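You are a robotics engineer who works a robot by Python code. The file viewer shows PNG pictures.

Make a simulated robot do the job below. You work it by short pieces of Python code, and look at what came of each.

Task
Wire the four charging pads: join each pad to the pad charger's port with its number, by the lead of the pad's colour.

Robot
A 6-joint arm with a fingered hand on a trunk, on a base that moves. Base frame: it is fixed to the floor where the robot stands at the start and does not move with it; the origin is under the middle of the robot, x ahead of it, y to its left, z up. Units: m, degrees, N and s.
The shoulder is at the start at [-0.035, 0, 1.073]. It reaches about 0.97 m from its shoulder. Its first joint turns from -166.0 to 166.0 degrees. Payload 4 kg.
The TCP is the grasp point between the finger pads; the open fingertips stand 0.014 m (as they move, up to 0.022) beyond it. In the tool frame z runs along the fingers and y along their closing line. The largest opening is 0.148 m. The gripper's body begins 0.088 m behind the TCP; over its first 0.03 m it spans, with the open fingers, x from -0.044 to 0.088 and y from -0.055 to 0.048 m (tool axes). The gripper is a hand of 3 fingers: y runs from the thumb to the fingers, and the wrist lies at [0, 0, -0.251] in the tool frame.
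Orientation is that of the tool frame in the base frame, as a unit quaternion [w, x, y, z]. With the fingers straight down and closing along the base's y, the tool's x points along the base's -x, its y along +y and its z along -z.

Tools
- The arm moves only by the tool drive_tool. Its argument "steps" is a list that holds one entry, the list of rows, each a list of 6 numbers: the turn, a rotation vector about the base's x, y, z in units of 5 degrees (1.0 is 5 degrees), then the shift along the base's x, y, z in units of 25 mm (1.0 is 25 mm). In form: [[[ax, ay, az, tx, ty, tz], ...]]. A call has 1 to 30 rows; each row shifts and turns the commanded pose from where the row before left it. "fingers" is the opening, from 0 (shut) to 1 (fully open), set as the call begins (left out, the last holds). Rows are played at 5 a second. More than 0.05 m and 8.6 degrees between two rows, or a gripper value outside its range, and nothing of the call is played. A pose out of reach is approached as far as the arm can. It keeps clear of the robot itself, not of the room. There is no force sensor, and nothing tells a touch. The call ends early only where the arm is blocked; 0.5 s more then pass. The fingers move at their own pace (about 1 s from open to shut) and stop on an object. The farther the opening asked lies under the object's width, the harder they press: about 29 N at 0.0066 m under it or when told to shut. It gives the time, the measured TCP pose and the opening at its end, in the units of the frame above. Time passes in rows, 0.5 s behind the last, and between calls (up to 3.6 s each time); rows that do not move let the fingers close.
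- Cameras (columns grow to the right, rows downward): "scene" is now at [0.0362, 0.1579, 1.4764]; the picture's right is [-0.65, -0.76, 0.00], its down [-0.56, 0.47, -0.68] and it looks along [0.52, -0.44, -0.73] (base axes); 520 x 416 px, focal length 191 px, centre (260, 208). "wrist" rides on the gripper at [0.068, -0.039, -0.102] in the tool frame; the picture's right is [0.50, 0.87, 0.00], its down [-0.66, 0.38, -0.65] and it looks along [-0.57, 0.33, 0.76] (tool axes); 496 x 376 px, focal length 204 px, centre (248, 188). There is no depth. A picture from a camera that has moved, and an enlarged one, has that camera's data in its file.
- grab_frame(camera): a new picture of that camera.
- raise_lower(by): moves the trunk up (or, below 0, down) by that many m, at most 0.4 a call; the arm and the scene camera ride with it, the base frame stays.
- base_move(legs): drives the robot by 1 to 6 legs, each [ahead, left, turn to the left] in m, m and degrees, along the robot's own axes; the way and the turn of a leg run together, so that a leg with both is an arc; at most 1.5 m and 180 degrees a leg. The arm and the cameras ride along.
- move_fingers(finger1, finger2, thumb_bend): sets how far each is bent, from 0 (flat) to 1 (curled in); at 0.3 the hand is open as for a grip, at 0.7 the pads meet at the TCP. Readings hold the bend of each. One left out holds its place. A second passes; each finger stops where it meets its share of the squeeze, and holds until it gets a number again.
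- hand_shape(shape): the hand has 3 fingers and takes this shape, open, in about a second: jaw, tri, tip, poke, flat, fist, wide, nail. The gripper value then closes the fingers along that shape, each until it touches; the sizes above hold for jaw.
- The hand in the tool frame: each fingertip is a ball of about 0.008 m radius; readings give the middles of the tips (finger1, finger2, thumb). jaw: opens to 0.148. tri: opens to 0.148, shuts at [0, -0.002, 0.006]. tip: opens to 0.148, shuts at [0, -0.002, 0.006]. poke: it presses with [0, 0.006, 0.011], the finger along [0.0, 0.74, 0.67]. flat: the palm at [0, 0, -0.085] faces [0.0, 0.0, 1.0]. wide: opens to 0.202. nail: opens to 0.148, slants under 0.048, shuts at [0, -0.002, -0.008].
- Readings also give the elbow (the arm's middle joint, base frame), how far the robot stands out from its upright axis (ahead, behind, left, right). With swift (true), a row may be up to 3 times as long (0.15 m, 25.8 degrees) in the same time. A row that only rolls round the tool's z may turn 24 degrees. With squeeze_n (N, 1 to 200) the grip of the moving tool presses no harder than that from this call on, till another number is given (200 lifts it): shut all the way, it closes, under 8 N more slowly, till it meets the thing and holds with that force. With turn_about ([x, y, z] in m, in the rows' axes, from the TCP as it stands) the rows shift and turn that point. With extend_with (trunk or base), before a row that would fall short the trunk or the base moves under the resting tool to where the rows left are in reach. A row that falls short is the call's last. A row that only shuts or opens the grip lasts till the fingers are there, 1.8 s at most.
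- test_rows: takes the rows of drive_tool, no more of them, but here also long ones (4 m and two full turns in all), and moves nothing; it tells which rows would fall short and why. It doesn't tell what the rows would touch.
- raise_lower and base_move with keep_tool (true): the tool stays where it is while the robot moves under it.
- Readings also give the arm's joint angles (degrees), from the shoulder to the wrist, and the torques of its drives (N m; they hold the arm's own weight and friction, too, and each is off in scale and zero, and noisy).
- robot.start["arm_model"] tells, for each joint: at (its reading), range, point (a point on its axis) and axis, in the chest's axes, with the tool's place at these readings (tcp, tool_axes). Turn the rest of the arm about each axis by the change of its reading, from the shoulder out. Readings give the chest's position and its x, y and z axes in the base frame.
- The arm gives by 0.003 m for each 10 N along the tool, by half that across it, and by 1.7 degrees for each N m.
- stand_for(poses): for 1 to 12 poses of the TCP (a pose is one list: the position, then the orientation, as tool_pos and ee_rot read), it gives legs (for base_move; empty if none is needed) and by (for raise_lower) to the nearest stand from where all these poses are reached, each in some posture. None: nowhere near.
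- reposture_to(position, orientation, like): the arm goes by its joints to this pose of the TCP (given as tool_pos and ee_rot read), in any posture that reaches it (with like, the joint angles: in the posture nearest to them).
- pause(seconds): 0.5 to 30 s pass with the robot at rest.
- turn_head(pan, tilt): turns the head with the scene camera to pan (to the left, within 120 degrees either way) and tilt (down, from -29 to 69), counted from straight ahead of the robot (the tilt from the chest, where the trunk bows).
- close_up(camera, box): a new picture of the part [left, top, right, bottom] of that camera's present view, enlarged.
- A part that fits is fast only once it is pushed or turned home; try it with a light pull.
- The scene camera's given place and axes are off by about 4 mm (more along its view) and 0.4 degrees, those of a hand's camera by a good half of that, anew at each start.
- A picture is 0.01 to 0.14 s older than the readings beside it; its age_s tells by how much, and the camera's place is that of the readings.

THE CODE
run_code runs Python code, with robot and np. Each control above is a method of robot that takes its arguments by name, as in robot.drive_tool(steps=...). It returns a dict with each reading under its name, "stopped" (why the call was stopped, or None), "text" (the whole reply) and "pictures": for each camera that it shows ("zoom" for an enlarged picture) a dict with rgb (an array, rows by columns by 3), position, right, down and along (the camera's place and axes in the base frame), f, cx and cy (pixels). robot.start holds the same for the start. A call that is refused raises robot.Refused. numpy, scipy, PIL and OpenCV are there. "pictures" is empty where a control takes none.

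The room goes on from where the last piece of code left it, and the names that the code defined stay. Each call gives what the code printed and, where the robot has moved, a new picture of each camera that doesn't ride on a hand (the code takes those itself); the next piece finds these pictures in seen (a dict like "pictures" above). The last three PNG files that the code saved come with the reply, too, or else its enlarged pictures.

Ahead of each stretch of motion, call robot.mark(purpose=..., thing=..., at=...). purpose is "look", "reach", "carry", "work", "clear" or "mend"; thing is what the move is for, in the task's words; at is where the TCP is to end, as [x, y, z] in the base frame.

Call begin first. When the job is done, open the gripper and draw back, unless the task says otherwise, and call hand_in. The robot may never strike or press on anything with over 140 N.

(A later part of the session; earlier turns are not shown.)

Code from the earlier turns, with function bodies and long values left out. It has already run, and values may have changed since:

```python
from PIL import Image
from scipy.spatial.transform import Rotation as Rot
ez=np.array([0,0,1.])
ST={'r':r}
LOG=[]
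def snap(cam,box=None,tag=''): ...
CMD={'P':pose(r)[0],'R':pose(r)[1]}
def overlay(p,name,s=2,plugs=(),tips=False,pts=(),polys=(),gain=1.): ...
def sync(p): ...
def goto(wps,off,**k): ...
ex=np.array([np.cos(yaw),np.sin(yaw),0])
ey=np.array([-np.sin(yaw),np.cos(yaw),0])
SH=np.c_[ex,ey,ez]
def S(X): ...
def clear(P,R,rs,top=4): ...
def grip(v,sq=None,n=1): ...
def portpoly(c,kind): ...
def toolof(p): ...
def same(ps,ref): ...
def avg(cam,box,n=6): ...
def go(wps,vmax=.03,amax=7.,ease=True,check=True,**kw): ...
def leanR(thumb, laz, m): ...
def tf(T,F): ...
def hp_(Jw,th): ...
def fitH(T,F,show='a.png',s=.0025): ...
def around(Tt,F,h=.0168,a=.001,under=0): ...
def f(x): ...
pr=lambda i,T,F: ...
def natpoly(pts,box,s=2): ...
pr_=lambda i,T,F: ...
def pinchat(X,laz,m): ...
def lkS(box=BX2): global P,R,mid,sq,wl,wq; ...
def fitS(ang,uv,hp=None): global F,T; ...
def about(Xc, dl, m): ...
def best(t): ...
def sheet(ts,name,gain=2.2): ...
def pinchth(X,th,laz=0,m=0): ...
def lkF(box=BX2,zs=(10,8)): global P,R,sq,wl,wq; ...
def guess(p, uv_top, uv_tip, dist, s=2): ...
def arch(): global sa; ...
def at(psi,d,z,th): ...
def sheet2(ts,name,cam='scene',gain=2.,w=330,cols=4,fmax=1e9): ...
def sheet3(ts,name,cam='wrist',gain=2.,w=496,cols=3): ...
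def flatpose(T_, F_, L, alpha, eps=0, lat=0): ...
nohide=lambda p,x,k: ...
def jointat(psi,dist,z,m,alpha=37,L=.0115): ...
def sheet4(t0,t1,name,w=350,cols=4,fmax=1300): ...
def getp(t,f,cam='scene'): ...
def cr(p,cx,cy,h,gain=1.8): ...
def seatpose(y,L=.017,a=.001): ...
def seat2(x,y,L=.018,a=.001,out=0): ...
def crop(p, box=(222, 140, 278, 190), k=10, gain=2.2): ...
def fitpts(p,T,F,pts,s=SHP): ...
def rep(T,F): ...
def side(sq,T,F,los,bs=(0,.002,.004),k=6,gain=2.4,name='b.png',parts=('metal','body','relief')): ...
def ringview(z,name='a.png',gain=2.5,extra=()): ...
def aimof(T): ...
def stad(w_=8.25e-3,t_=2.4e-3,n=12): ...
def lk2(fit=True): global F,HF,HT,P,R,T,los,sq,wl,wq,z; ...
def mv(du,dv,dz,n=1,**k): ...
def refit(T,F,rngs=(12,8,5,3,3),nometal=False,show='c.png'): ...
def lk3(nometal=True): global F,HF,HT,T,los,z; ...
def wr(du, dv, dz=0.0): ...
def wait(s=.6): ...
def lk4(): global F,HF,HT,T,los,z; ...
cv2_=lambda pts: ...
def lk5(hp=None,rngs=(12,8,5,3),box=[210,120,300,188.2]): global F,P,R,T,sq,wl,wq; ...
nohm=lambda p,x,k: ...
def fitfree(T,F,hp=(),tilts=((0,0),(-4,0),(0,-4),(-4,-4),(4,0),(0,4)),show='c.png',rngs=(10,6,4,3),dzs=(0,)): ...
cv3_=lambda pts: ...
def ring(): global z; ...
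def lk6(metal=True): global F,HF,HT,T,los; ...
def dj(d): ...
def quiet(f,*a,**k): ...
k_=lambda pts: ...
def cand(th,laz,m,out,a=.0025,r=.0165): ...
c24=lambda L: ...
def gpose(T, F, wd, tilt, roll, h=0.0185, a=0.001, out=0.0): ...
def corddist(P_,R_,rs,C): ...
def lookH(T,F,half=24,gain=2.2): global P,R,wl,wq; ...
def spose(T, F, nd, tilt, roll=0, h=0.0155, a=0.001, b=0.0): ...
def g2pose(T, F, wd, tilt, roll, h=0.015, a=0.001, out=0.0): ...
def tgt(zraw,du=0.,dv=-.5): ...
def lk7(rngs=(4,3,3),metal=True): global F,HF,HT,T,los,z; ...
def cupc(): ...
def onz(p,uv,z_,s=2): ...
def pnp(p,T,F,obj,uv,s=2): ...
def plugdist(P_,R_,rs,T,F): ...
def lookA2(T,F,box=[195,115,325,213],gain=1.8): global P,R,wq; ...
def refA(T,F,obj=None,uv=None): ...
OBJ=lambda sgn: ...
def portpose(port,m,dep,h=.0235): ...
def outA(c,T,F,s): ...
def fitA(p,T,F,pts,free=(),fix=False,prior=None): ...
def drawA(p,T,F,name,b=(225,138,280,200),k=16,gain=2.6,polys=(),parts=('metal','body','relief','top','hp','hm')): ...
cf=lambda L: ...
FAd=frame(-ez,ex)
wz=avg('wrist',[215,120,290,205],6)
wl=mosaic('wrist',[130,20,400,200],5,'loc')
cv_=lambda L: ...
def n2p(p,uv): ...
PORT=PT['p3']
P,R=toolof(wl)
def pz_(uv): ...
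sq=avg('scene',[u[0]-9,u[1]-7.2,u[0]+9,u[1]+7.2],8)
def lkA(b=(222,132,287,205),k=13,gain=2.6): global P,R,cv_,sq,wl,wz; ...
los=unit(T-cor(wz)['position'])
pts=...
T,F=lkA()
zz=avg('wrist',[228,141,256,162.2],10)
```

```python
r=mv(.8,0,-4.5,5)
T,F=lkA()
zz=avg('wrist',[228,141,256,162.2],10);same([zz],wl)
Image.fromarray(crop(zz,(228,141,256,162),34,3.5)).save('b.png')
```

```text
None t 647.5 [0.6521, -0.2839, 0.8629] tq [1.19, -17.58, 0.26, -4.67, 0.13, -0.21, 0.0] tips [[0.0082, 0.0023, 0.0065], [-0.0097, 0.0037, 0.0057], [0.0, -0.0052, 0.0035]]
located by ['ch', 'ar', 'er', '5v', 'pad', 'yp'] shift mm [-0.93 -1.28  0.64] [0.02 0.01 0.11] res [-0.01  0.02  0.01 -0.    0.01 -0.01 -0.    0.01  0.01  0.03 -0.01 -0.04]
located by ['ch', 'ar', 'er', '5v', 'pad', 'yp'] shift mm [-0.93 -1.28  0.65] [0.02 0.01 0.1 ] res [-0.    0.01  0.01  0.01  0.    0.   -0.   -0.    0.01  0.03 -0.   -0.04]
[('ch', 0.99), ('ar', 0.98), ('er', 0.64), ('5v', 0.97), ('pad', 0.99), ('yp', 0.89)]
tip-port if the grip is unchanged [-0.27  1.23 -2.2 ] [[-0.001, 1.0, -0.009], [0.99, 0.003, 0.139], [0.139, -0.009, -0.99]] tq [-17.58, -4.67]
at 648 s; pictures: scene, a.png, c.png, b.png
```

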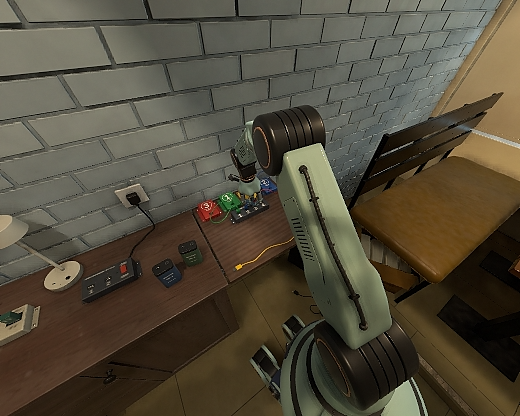

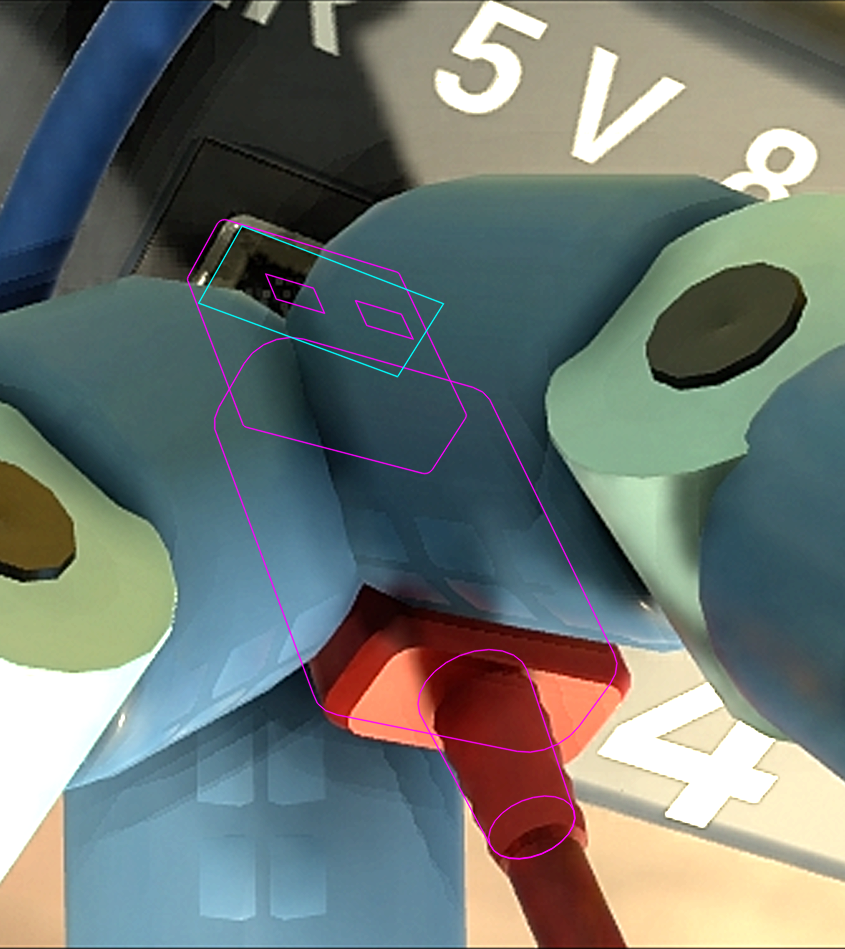

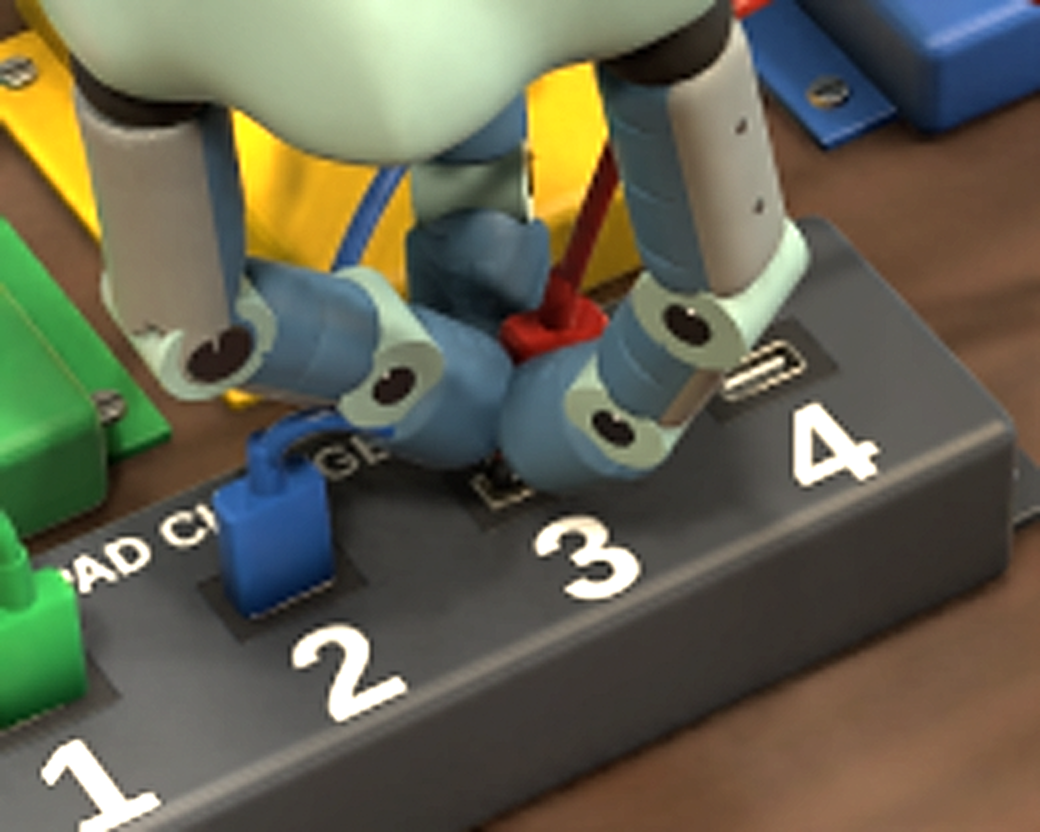

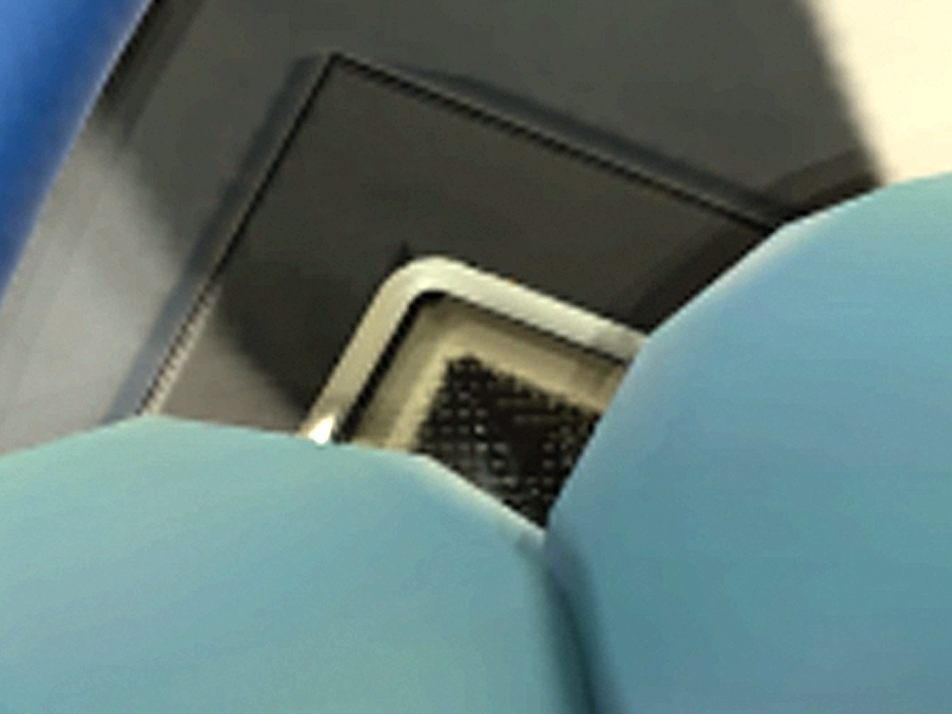

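```python
rs=[.0085,.0103,.0055]
print(clear(P,R,rs,3))
pin=P+R@np.array([0,.003,.006]);print(S(pin-PORT)*1000)
for ang,dv,dz in ((0,1,-2),(8,1,-2),(16,1.5,-3),(16,1.5,-9),(20,1.5,-9)):
    Q=Rot.from_rotvec(ex*np.radians(ang)).as_matrix();R_=Q@R;P_=pin+(ey*dv+ez*dz)*.001+Q@(P-pin)
    print(ang,dv,dz,S(R_[:,2]).round(2),[(float(a),b,c) for a,b,c in clear(P_,R_,rs,3)])
```

```text
[(np.float64(1.9), 'dj2', 'bAr'), (np.float64(8.1), 'cap2', 'bA'), (np.float64(8.3), 'cap2', 'bAr')]
[-0.3743  0.5013 21.2499]
0 1 -2 [ 0.03 -0.14 -0.99] [(-0.3, 'dj2', 'bAr'), (6.0, 'cap2', 'bA'), (7.0, 'dj2', 'bA')]
8 1 -2 [ 0.03  0.   -1.  ] [(4.4, 'dj2', 'bAr'), (8.9, 'cap2', 'bA'), (9.1, 'cap2', 'bAr')]
16 1.5 -3 [ 0.03  0.14 -0.99] [(8.1, 'dj2', 'bAr'), (10.8, 'cap2', 'bAr'), (10.9, 'cap2', 'bA')]
16 1.5 -9 [ 0.03  0.14 -0.99] [(4.3, 'dj2', 'bAr'), (5.4, 'tip1', 'charger'), (6.9, 'tip0', 'charger')]
20 1.5 -9 [ 0.03  0.21 -0.98] [(5.3, 'tip1', 'charger'), (6.7, 'dj2', 'bAr'), (6.8, 'tip0', 'charger')]
at 648 s; pictures: none, as the robot has not moved
```

```python
def pivot(ang,axis,d,pinoff=(0,.003,.006),**k):
    Q=Rot.from_rotvec(axis*np.radians(ang)).as_matrix();arm=CMD['R']@np.array(pinoff)
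    return go([(CMD['P']+arm-Q@arm+(ex*d[0]+ey*d[1]+ez*d[2])*.001,Q@CMD['R'])],**k)
r=pivot(14,ex,(0,1.3,-1.5),vmax=.003,amax=2.)
HT=R.T@(PORT-ez*.004-P);HF=R.T@FAd
T,F=lkA();T,F=PORT-ez*.004,FAd;drawA(wz,T,F,'a.png',b=(222,132,287,205),k=13,polys=[portpoly(PORT,'A')]);overlay(sq,'b.png',2,[('A',T,F)],gain=1.8)
print(S(P+R@np.array([0,.003,.006])-PORT)*1000,ST['r']['fingertips'])
```

```text
rows 8 t 649.5 pos [ 0.6521 -0.2838  0.8606] err mm [ 0.1 -2.5  0. ] deg [-0.29  0.13 -0.11] j [23.0, 38.1, 0.0, 82.0, 12.6, 51.3, 68.8] tq [1.63, -18.25, 0.24, -5.62, 0.16, -0.09, -0.02] bend [0.7, 0.69, 0.71] tips [[0.0093, 0.0028, 0.0059], [-0.0097, 0.0037, 0.0057], [0.0, -0.0052, 0.0035]]
located by ['ch', 'ar', 'er', 'pad', 'yp'] shift mm [-0.8  -0.88  0.12] [0.01 0.01 0.06] res [-0.01  0.01  0.    0.   -0.    0.01  0.01  0.02 -0.   -0.03]
located by ['ch', 'ar', 'er', 'pad', 'yp'] shift mm [-0.8  -0.88  0.12] [0.   0.01 0.06] res [-0.01  0.01  0.    0.01 -0.    0.01  0.01  0.01 -0.   -0.03]
[('ch', 0.99), ('ar', 0.98), ('er', 0.87), ('5v', 0.52, 'no'), ('pad', 0.99), ('yp', 0.91)]
tip-port if the grip is unchanged [ 0.63  7.83 -6.25] [[-0.005, 1.0, -0.002], [0.972, 0.005, 0.235], [0.235, -0.0, -0.972]] tq [-18.25, -5.62]
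[ 0.2906  2.3715 18.4096] [[0.0093, 0.0028, 0.0059], [-0.0097, 0.0037, 0.0057], [0.0, -0.0052, 0.0035]]
at 650 s; pictures: scene, c.png, a.png, b.png
```

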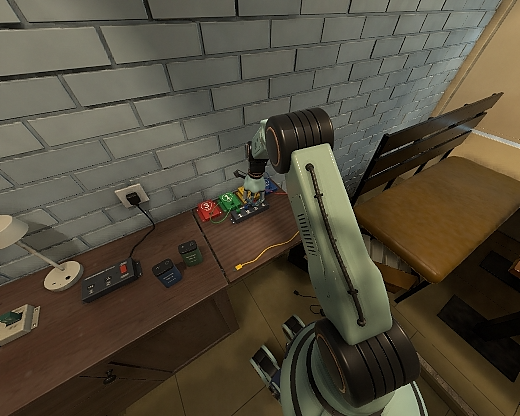

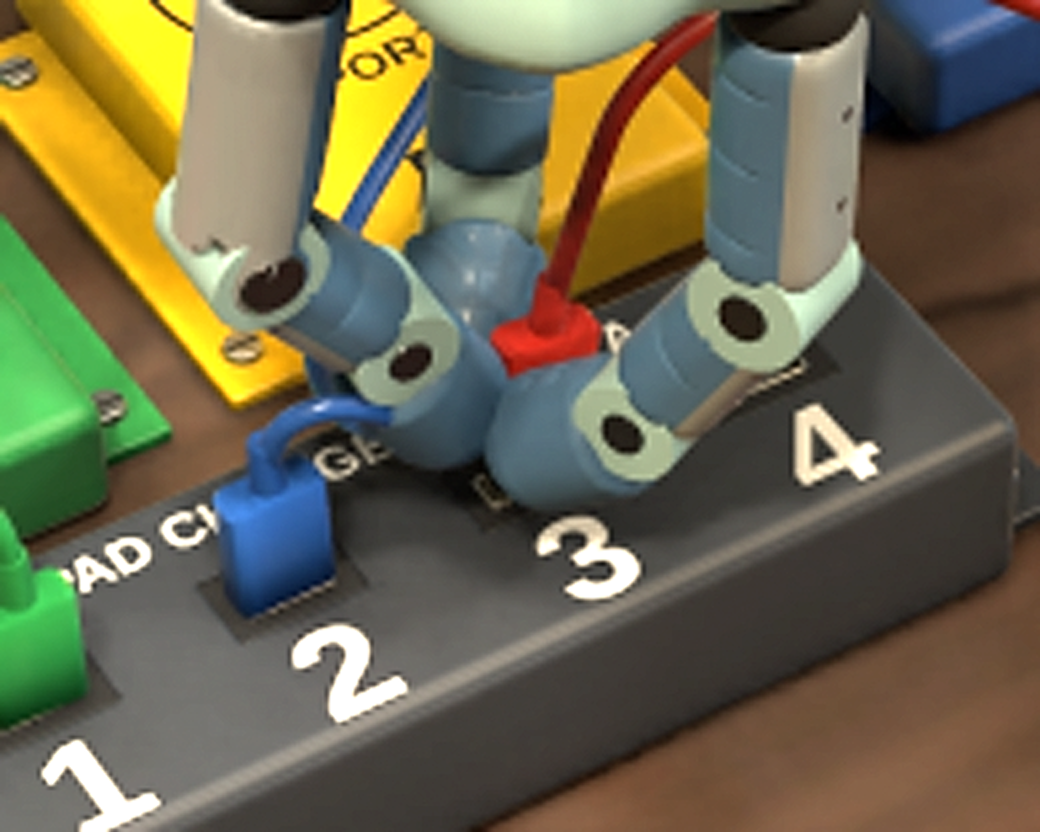

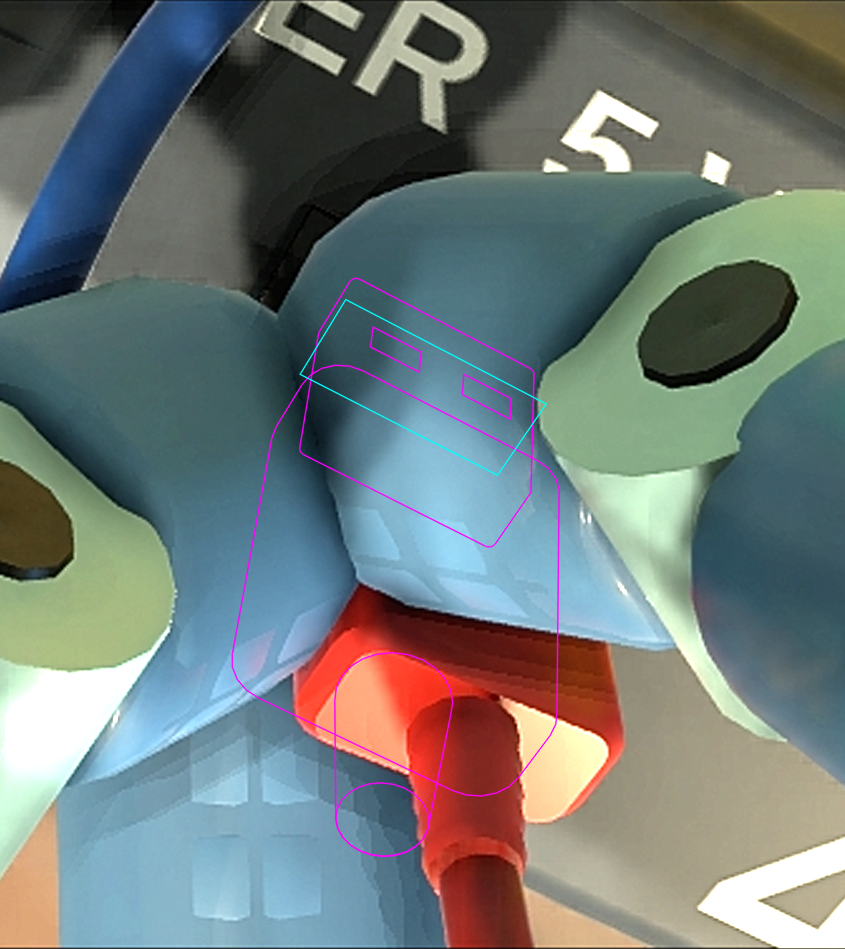

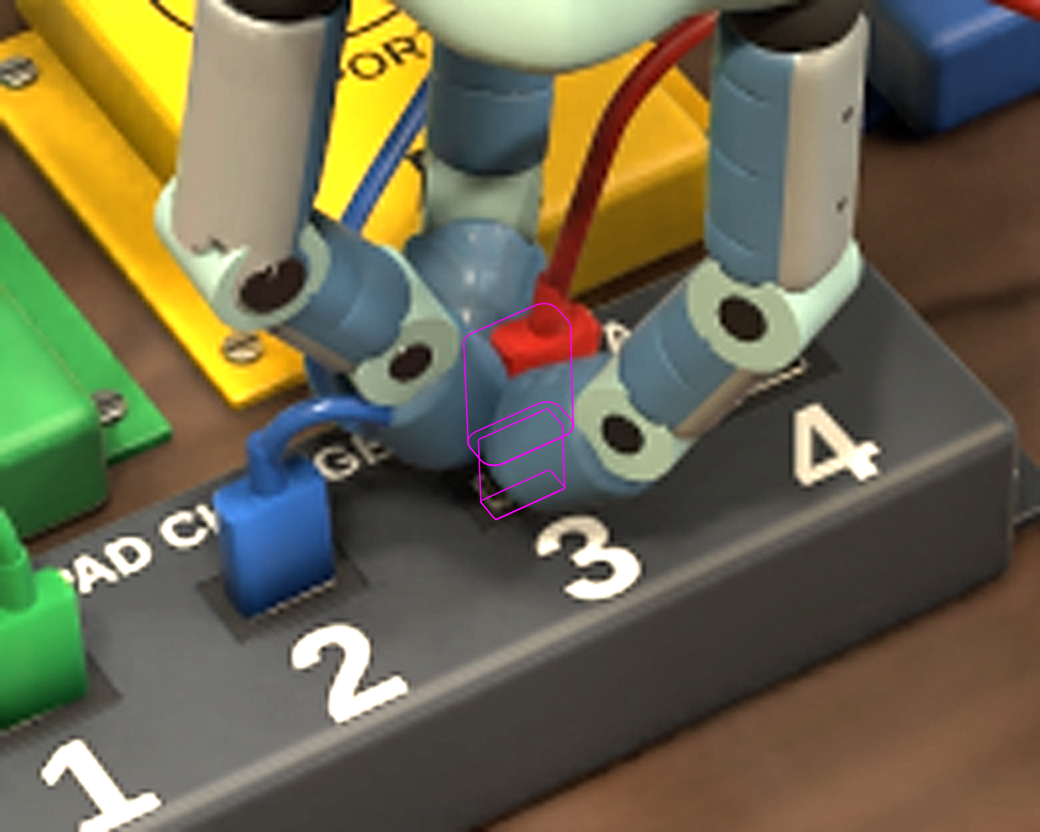

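```python
r=mv(0,0,1.5,2)
r=grip(.135,6,4)
off=sync(wl);off=(off[0]+ez*.0005,off[1])
Rc=leanR(90,270,5);Pc=PORT-ey*.0042+ez*.036-Rc@np.array([0,0,.0055])
P,R=toolof(snap('wrist'));d=Pc-(P+S(np.zeros(3))*0)
r=goto([(Pc,Rc)],sync(LOG[-1]),vmax=.005,amax=2)
T,F=PORT-ez*.0047+ey*.0003,Rot.from_rotvec(ex*np.radians(6.5)).as_matrix()@FAd
Tk,Fk=T.copy(),F.copy();lkA();T,F=Tk,Fk;drawA(wz,T,F,'a.png',b=(222,132,287,205),k=13,polys=[portpoly(PORT,'A')]);overlay(sq,'b.png',2,[('A',T,F)],gain=1.8)
print([(S(P+R@t-PORT)*1000).round(1).tolist() for t in wl['tips']])
```

```text
None t 650.0 [0.652, -0.2838, 0.8608] tq [2.41, -19.89, 0.29, -5.5, 0.13, -0.01, -0.06] tips [[0.0093, 0.0028, 0.0059], [-0.0097, 0.0037, 0.0057], [0.0, -0.0052, 0.0035]]
None t 651.9 pos [0.6521, -0.285, 0.8607] width 0.0209 bend [0.65, 0.65, 0.65] tips [[0.0156, 0.0088, 0.0059], [-0.0161, 0.0091, 0.0058], [-0.0002, -0.0188, 0.0058]] tq [0.01, -20.16, 0.3, -6.03, 0.65, 0.04, 0.0]
rows 5 t 653.4 pos [ 0.652  -0.2928  0.8776] err mm [ 0.6 -2.6 -1.2] deg [-0.05  0.19 -0.25] j [23.5, 38.1, 0.0, 78.8, 10.2, 56.0, 68.8] tq [2.11, -21.08, 0.16, -6.72, 0.08, -0.08, 0.0] bend [0.65, 0.65, 0.64] tips [[0.0156, 0.0088, 0.0059], [-0.0161, 0.0091, 0.0058], [-0.0001, -0.0181, 0.0064]]
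located by ['ch', 'ar', 'er', '5v', 'pad', 'yp'] shift mm [-0.56 -0.28  0.45] [0.01 0.01 0.06] res [-0.01  0.01  0.    0.01  0.   -0.02  0.01  0.01 -0.    0.02 -0.01 -0.02]
located by ['ch', 'ar', 'er', '5v', 'pad', 'yp'] shift mm [-0.56 -0.28  0.45] [0.01 0.01 0.06] res [-0.    0.01  0.01  0.01 -0.01 -0.02  0.01  0.   -0.    0.02 -0.   -0.02]
[('ch', 0.99), ('ar', 0.98), ('er', 0.74), ('5v', 0.98), ('pad', 0.99), ('yp', 0.95)]
tip-port if the grip is unchanged [-0.   -2.03  9.93] [[-0.026, 0.999, -0.039], [0.975, 0.034, 0.219], [0.22, -0.033, -0.975]] tq [-21.08, -6.72]
[[16.2, -12.9, 34.2], [-15.5, -13.1, 34.4], [0.6, 14.0, 36.1]]
at 653 s; pictures: scene, c.png, a.png, b.png
```

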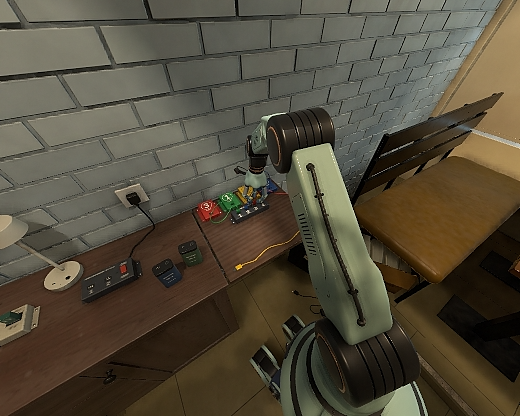

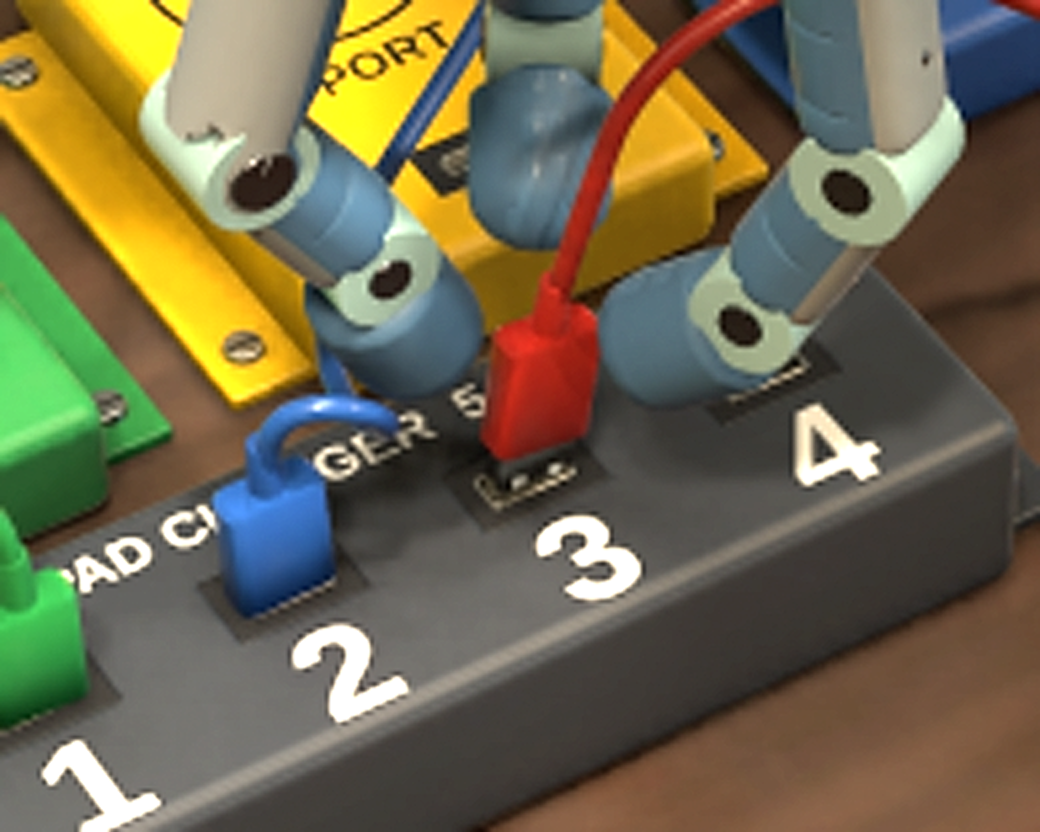

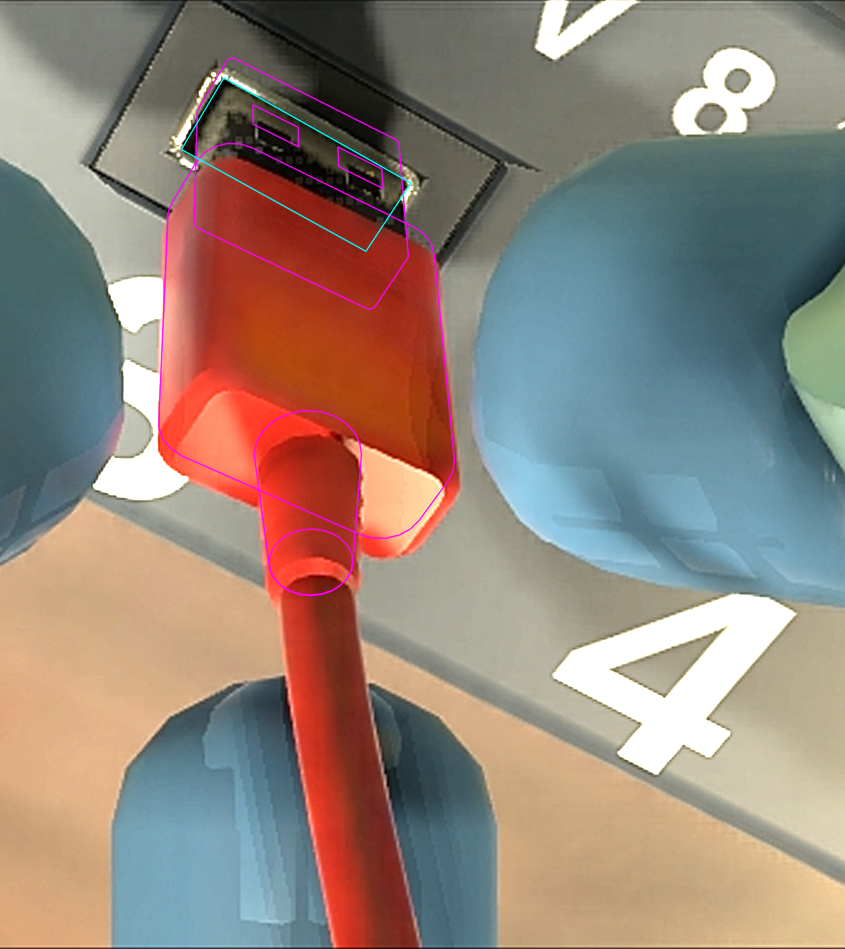

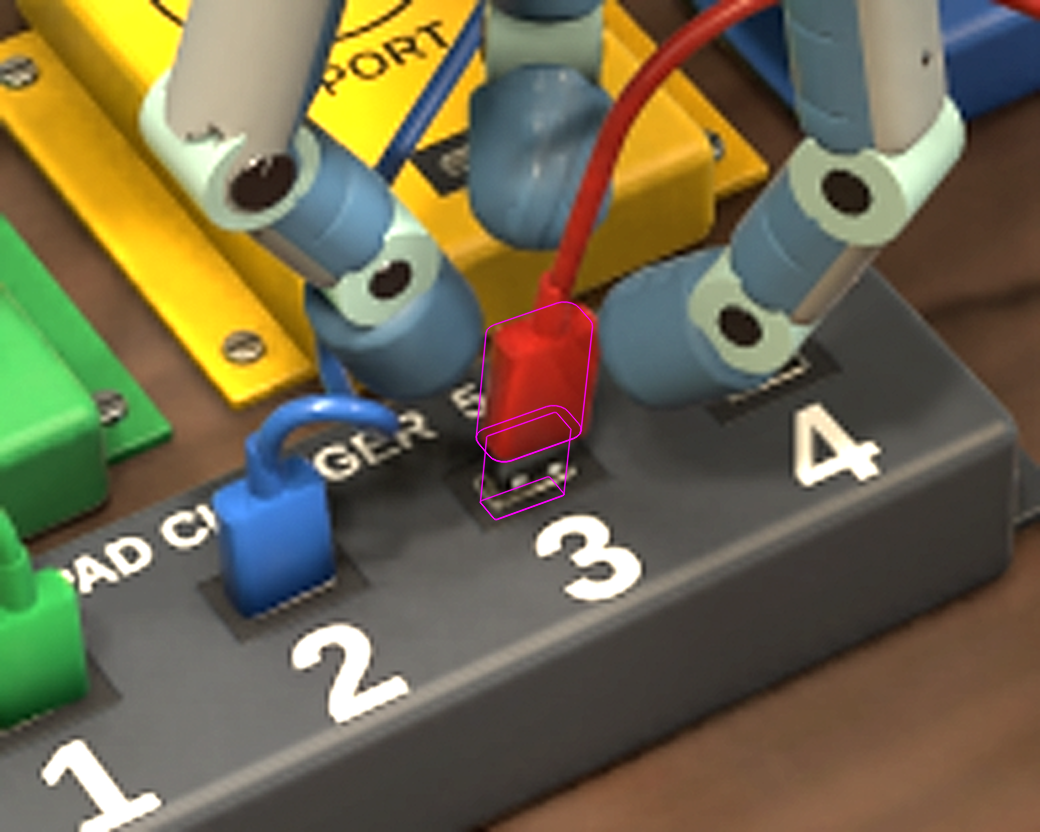

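```python
r=mv(-.8,0,1.6,3,fingers=.04,squeeze_n=14)
r=mv(0,0,-2,4,fingers=0.,squeeze_n=14)
SLOT=PORT
lkA();T,F=PORT-ez*.004,FAd;drawA(wz,T,F,'a.png',b=(222,132,287,205),k=13,polys=[portpoly(PORT,'A')]);overlay(sq,'b.png',2,[('A',T,F)],gain=1.8);c=cupc();print(ST['r']['fingertips'])
```

```text
None t 655.3 [0.6516, -0.2927, 0.8789] tq [2.12, -21.67, 0.37, -6.79, 0.15, -0.05, 0.0] tips [[0.0069, 0.0036, 0.0039], [-0.0076, 0.0036, 0.0042], [0.0002, -0.0076, 0.0044]]
None t 656.3 [0.6515, -0.2927, 0.8778] tq [1.99, -19.63, -0.01, -6.39, 0.07, -0.21, -0.01] tips [[0.0069, 0.0036, 0.0039], [-0.0076, 0.0036, 0.0042], [0.0002, -0.0076, 0.0044]]
located by ['ch', 'ar', 'er', '5v', 'pad', 'yp'] shift mm [-0.68 -0.6   0.41] [-0.02  0.01 -0.05] res [-0.   -0.01 -0.01 -0.01  0.   -0.01  0.01  0.01  0.   -0.01  0.    0.02]
located by ['ch', 'ar', 'er', '5v', 'pad', 'yp'] shift mm [-0.68 -0.59  0.41] [-0.02  0.01 -0.06] res [ 0.   -0.01 -0.01 -0.01 -0.01 -0.01  0.01  0.01  0.   -0.01  0.    0.03]
[('ch', 0.98), ('ar', 0.98), ('er', 0.77), ('5v', 0.99), ('pad', 0.99), ('yp', 0.94)]
tip-port if the grip is unchanged [-0.72 -1.61 10.9 ] [[-0.027, 0.999, -0.039], [0.975, 0.035, 0.218], [0.22, -0.033, -0.975]] tq [-19.63, -6.39]
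cup centre [-0.44 -4.16] radius 7.95 height 37.74
[[0.0069, 0.0036, 0.0039], [-0.0076, 0.0036, 0.0042], [0.0002, -0.0076, 0.0044]]
at 656 s; pictures: scene, c.png, a.png, b.png
```

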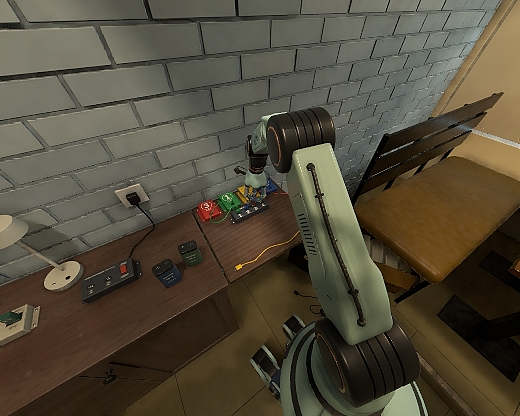

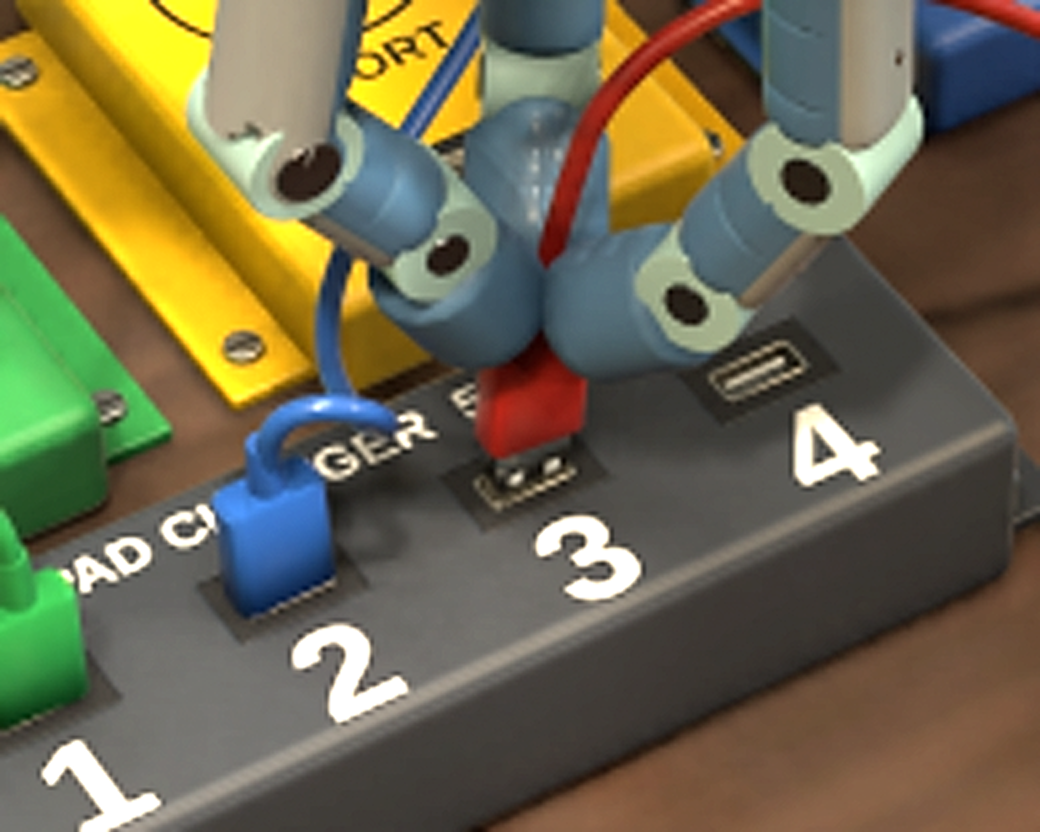

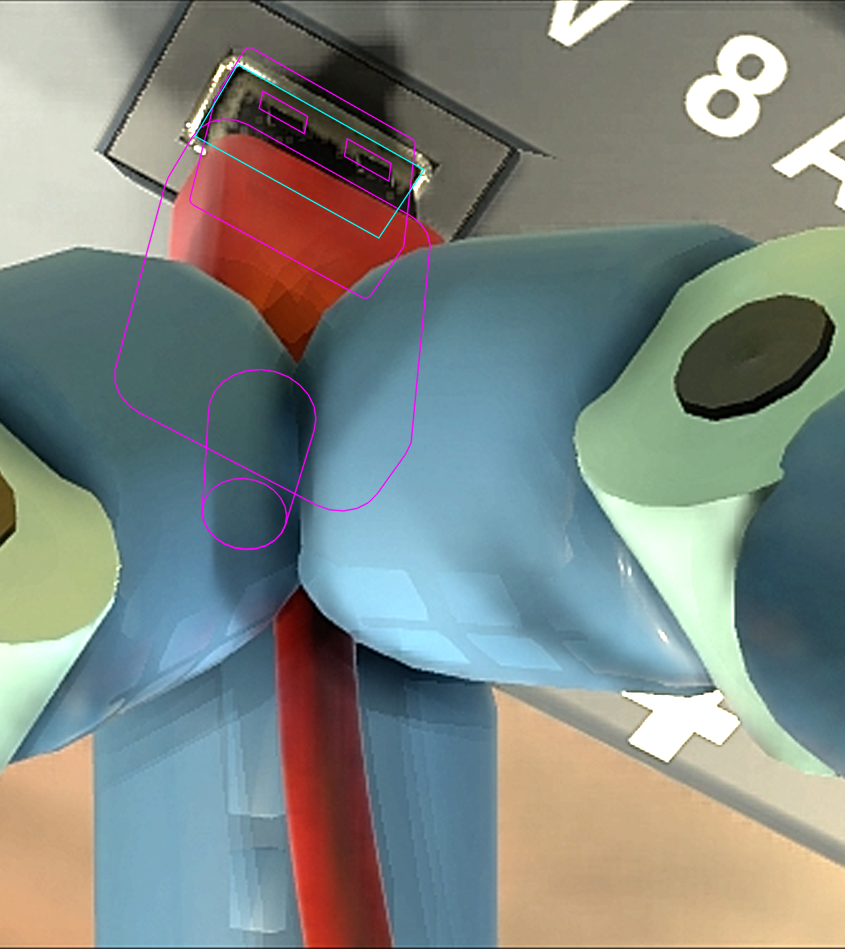

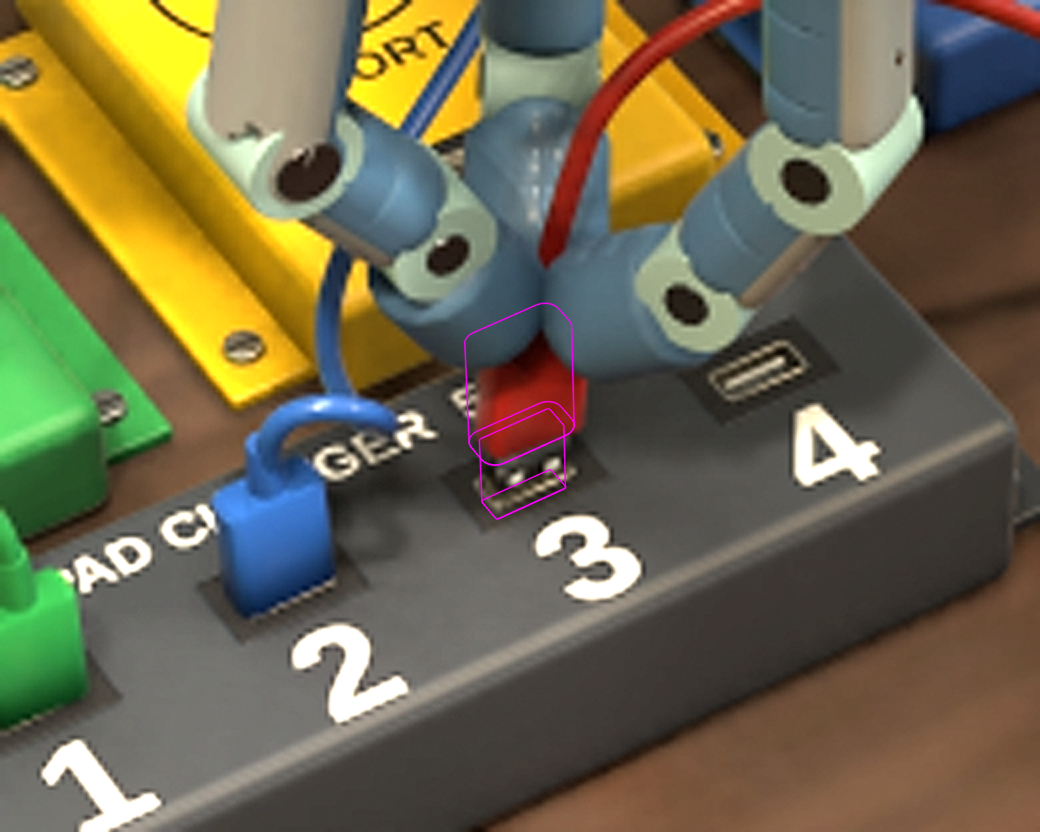

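```python
r=mv(.3,3.6,-3,4)
r=mv(0,.2,-7,6)
lkA();T,F=PORT-ez*.009,FAd;drawA(wz,T,F,'a.png',b=(222,132,287,205),k=13,polys=[portpoly(PORT,'A')]);overlay(sq,'b.png',2,[('A',T,F)],gain=1.8);c=cupc();print(ST['r']['fingertips'])
```

```text
None t 657.4 [0.6514, -0.2903, 0.8751] tq [1.39, -18.58, 0.01, -5.55, 0.06, -0.21, 0.02] tips [[0.0069, 0.0036, 0.0039], [-0.0076, 0.0036, 0.0042], [0.0002, -0.0076, 0.0044]]
None t 658.9 [0.6537, -0.2884, 0.8737] tq [0.94, -14.97, 0.17, -4.12, 0.11, -0.2, 0.03] tips [[0.0069, 0.0036, 0.0039], [-0.0076, 0.0036, 0.0042], [0.0002, -0.0076, 0.0044]]
located by ['ch', 'ar', 'er', '5v', 'pad', 'yp'] shift mm [-1.2   1.35  0.57] [ 0.03  0.02 -0.02] res [-0.01 -0.    0.01  0.    0.02 -0.01  0.02  0.01 -0.03 -0.01 -0.02  0.01]
located by ['ch', 'ar', 'er', '5v', 'pad', 'yp'] shift mm [-1.2   1.36  0.58] [ 0.03  0.02 -0.02] res [-0.    0.    0.   -0.    0.02 -0.01  0.02  0.   -0.03 -0.   -0.01  0.01]
[('ch', 0.99), ('ar', 0.98), ('er', 0.72), ('5v', 0.98), ('pad', 0.99), ('yp', 0.96)]
tip-port if the grip is unchanged [1.29 1.79 5.53] [[-0.028, 0.999, -0.036], [0.976, 0.036, 0.216], [0.217, -0.03, -0.976]] tq [-14.97, -4.12]
cup centre [ 1.48 -0.67] radius 7.95 height 32.37
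[[0.0069, 0.0036, 0.0039], [-0.0076, 0.0036, 0.0042], [0.0002, -0.0076, 0.0044]]
at 659 s; pictures: scene, c.png, a.png, b.png
```

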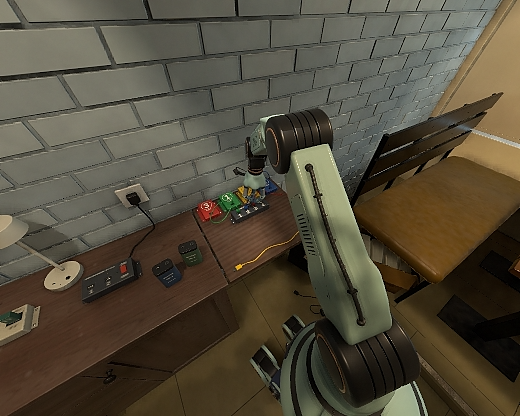

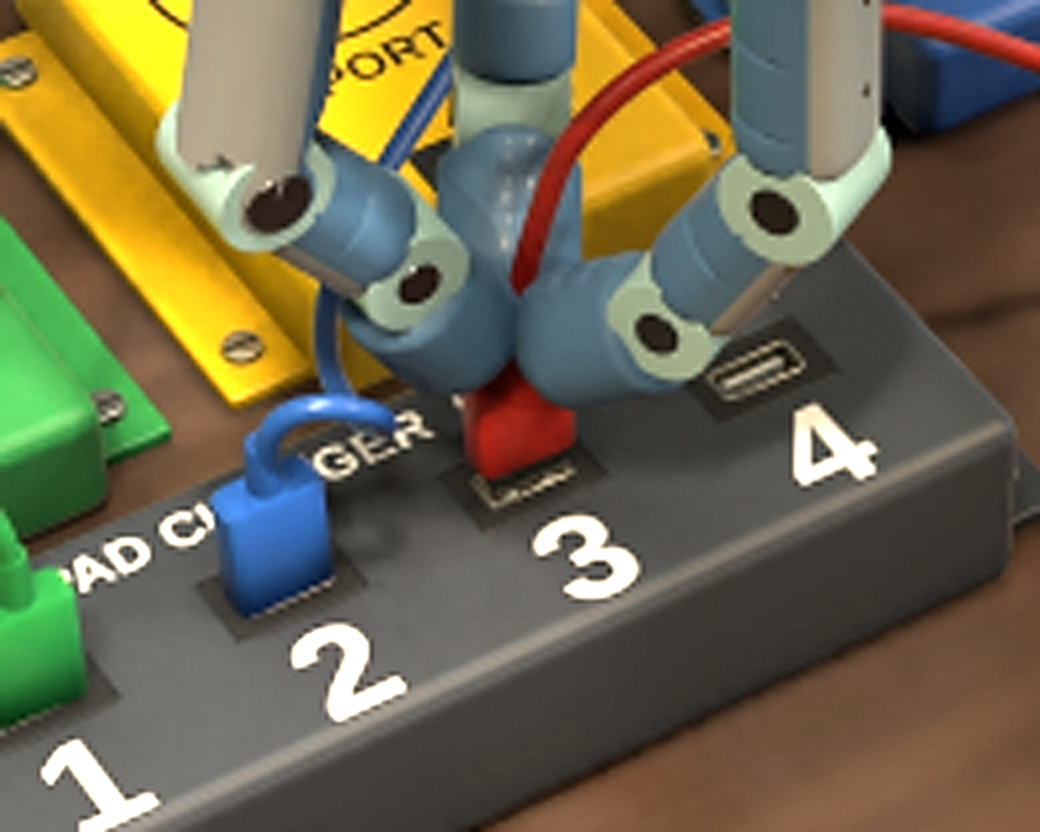

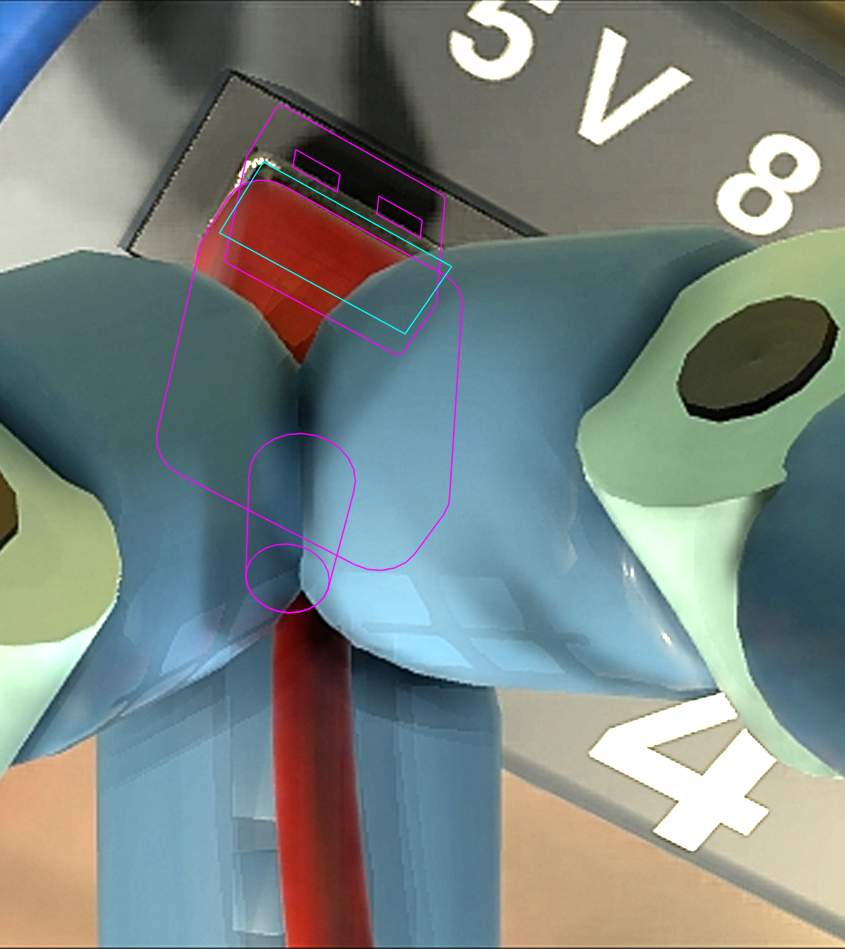

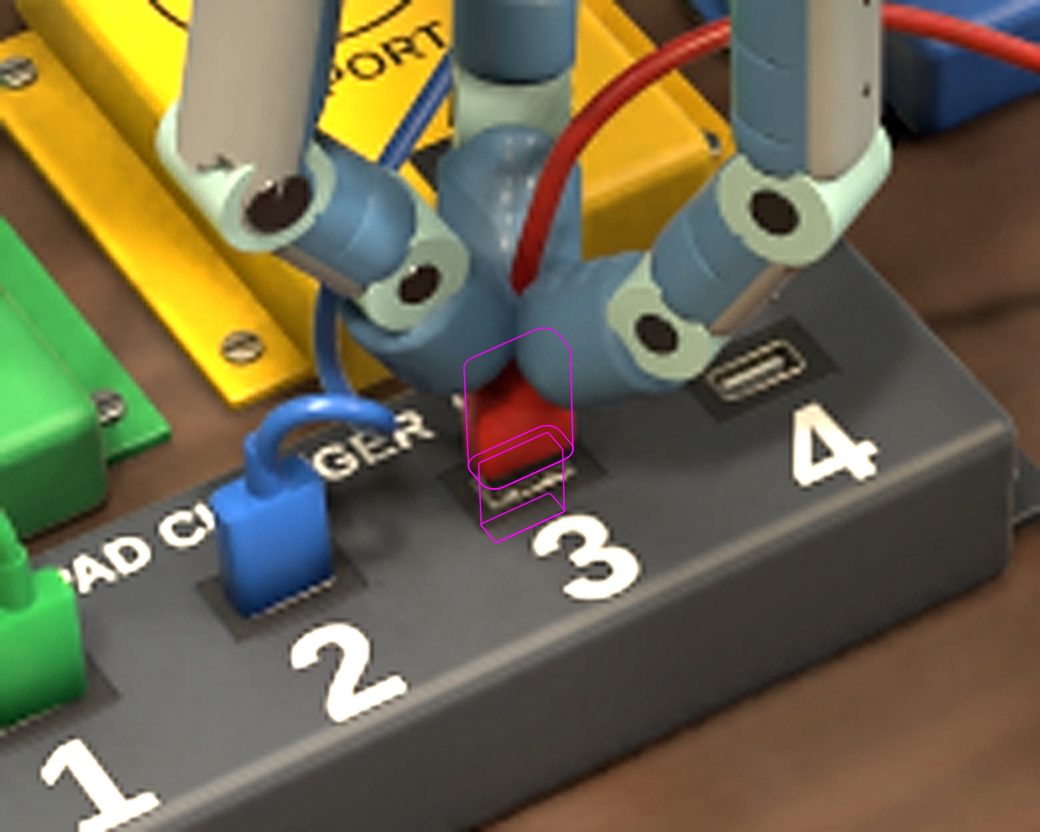

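```python
r=mv(-1.8,.4,-2,3)
r=mv(-.3,0,-5,5)
lkA();T,F=PORT-ez*.0122,FAd;drawA(wz,T,F,'a.png',b=(222,132,287,205),k=13,polys=[portpoly(PORT,'A')]);overlay(sq,'b.png',2,[('A',T,F)],gain=1.8);c=cupc();print(ST['r']['fingertips'])
```

```text
None t 659.7 [0.6511, -0.2885, 0.8696] tq [1.22, -15.73, 0.03, -3.54, 0.11, -0.2, -0.01] tips [[0.0069, 0.0036, 0.0039], [-0.0076, 0.0036, 0.0042], [0.0002, -0.0076, 0.0044]]
None t 660.8 [0.6507, -0.288, 0.8669] tq [1.4, -13.1, 0.19, -1.81, -0.16, -0.01, -0.02] tips [[0.0051, 0.0025, 0.0022], [-0.0078, 0.0057, 0.0043], [0.0005, -0.0073, 0.0041]]
located by ['ch', 'ar', 'er', '5v', 'pad', 'yp'] shift mm [-0.74  0.65  0.38] [0.02 0.01 0.08] res [-0.01  0.01 -0.01  0.   -0.01 -0.01  0.    0.02  0.02  0.02 -0.   -0.04]
located by ['ch', 'ar', 'er', '5v', 'pad', 'yp'] shift mm [-0.75  0.64  0.38] [0.02 0.01 0.07] res [-0.01  0.01 -0.    0.01 -0.02 -0.01  0.    0.02  0.01  0.02  0.   -0.03]
[('ch', 0.99), ('ar', 0.98), ('er', 0.67), ('5v', 0.98), ('pad', 0.99), ('yp', 0.94)]
tip-port if the grip is unchanged [-1.72  2.11 -0.5 ] [[-0.028, 0.999, -0.034], [0.976, 0.035, 0.217], [0.218, -0.027, -0.976]] tq [-13.1, -1.81]
cup centre [-3.58 -0.12] radius 7.85 height 26.93
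[[0.0051, 0.0025, 0.0022], [-0.0078, 0.0057, 0.0043], [0.0005, -0.0073, 0.0041]]
at 662 s; pictures: scene, c.png, a.png, b.png
```

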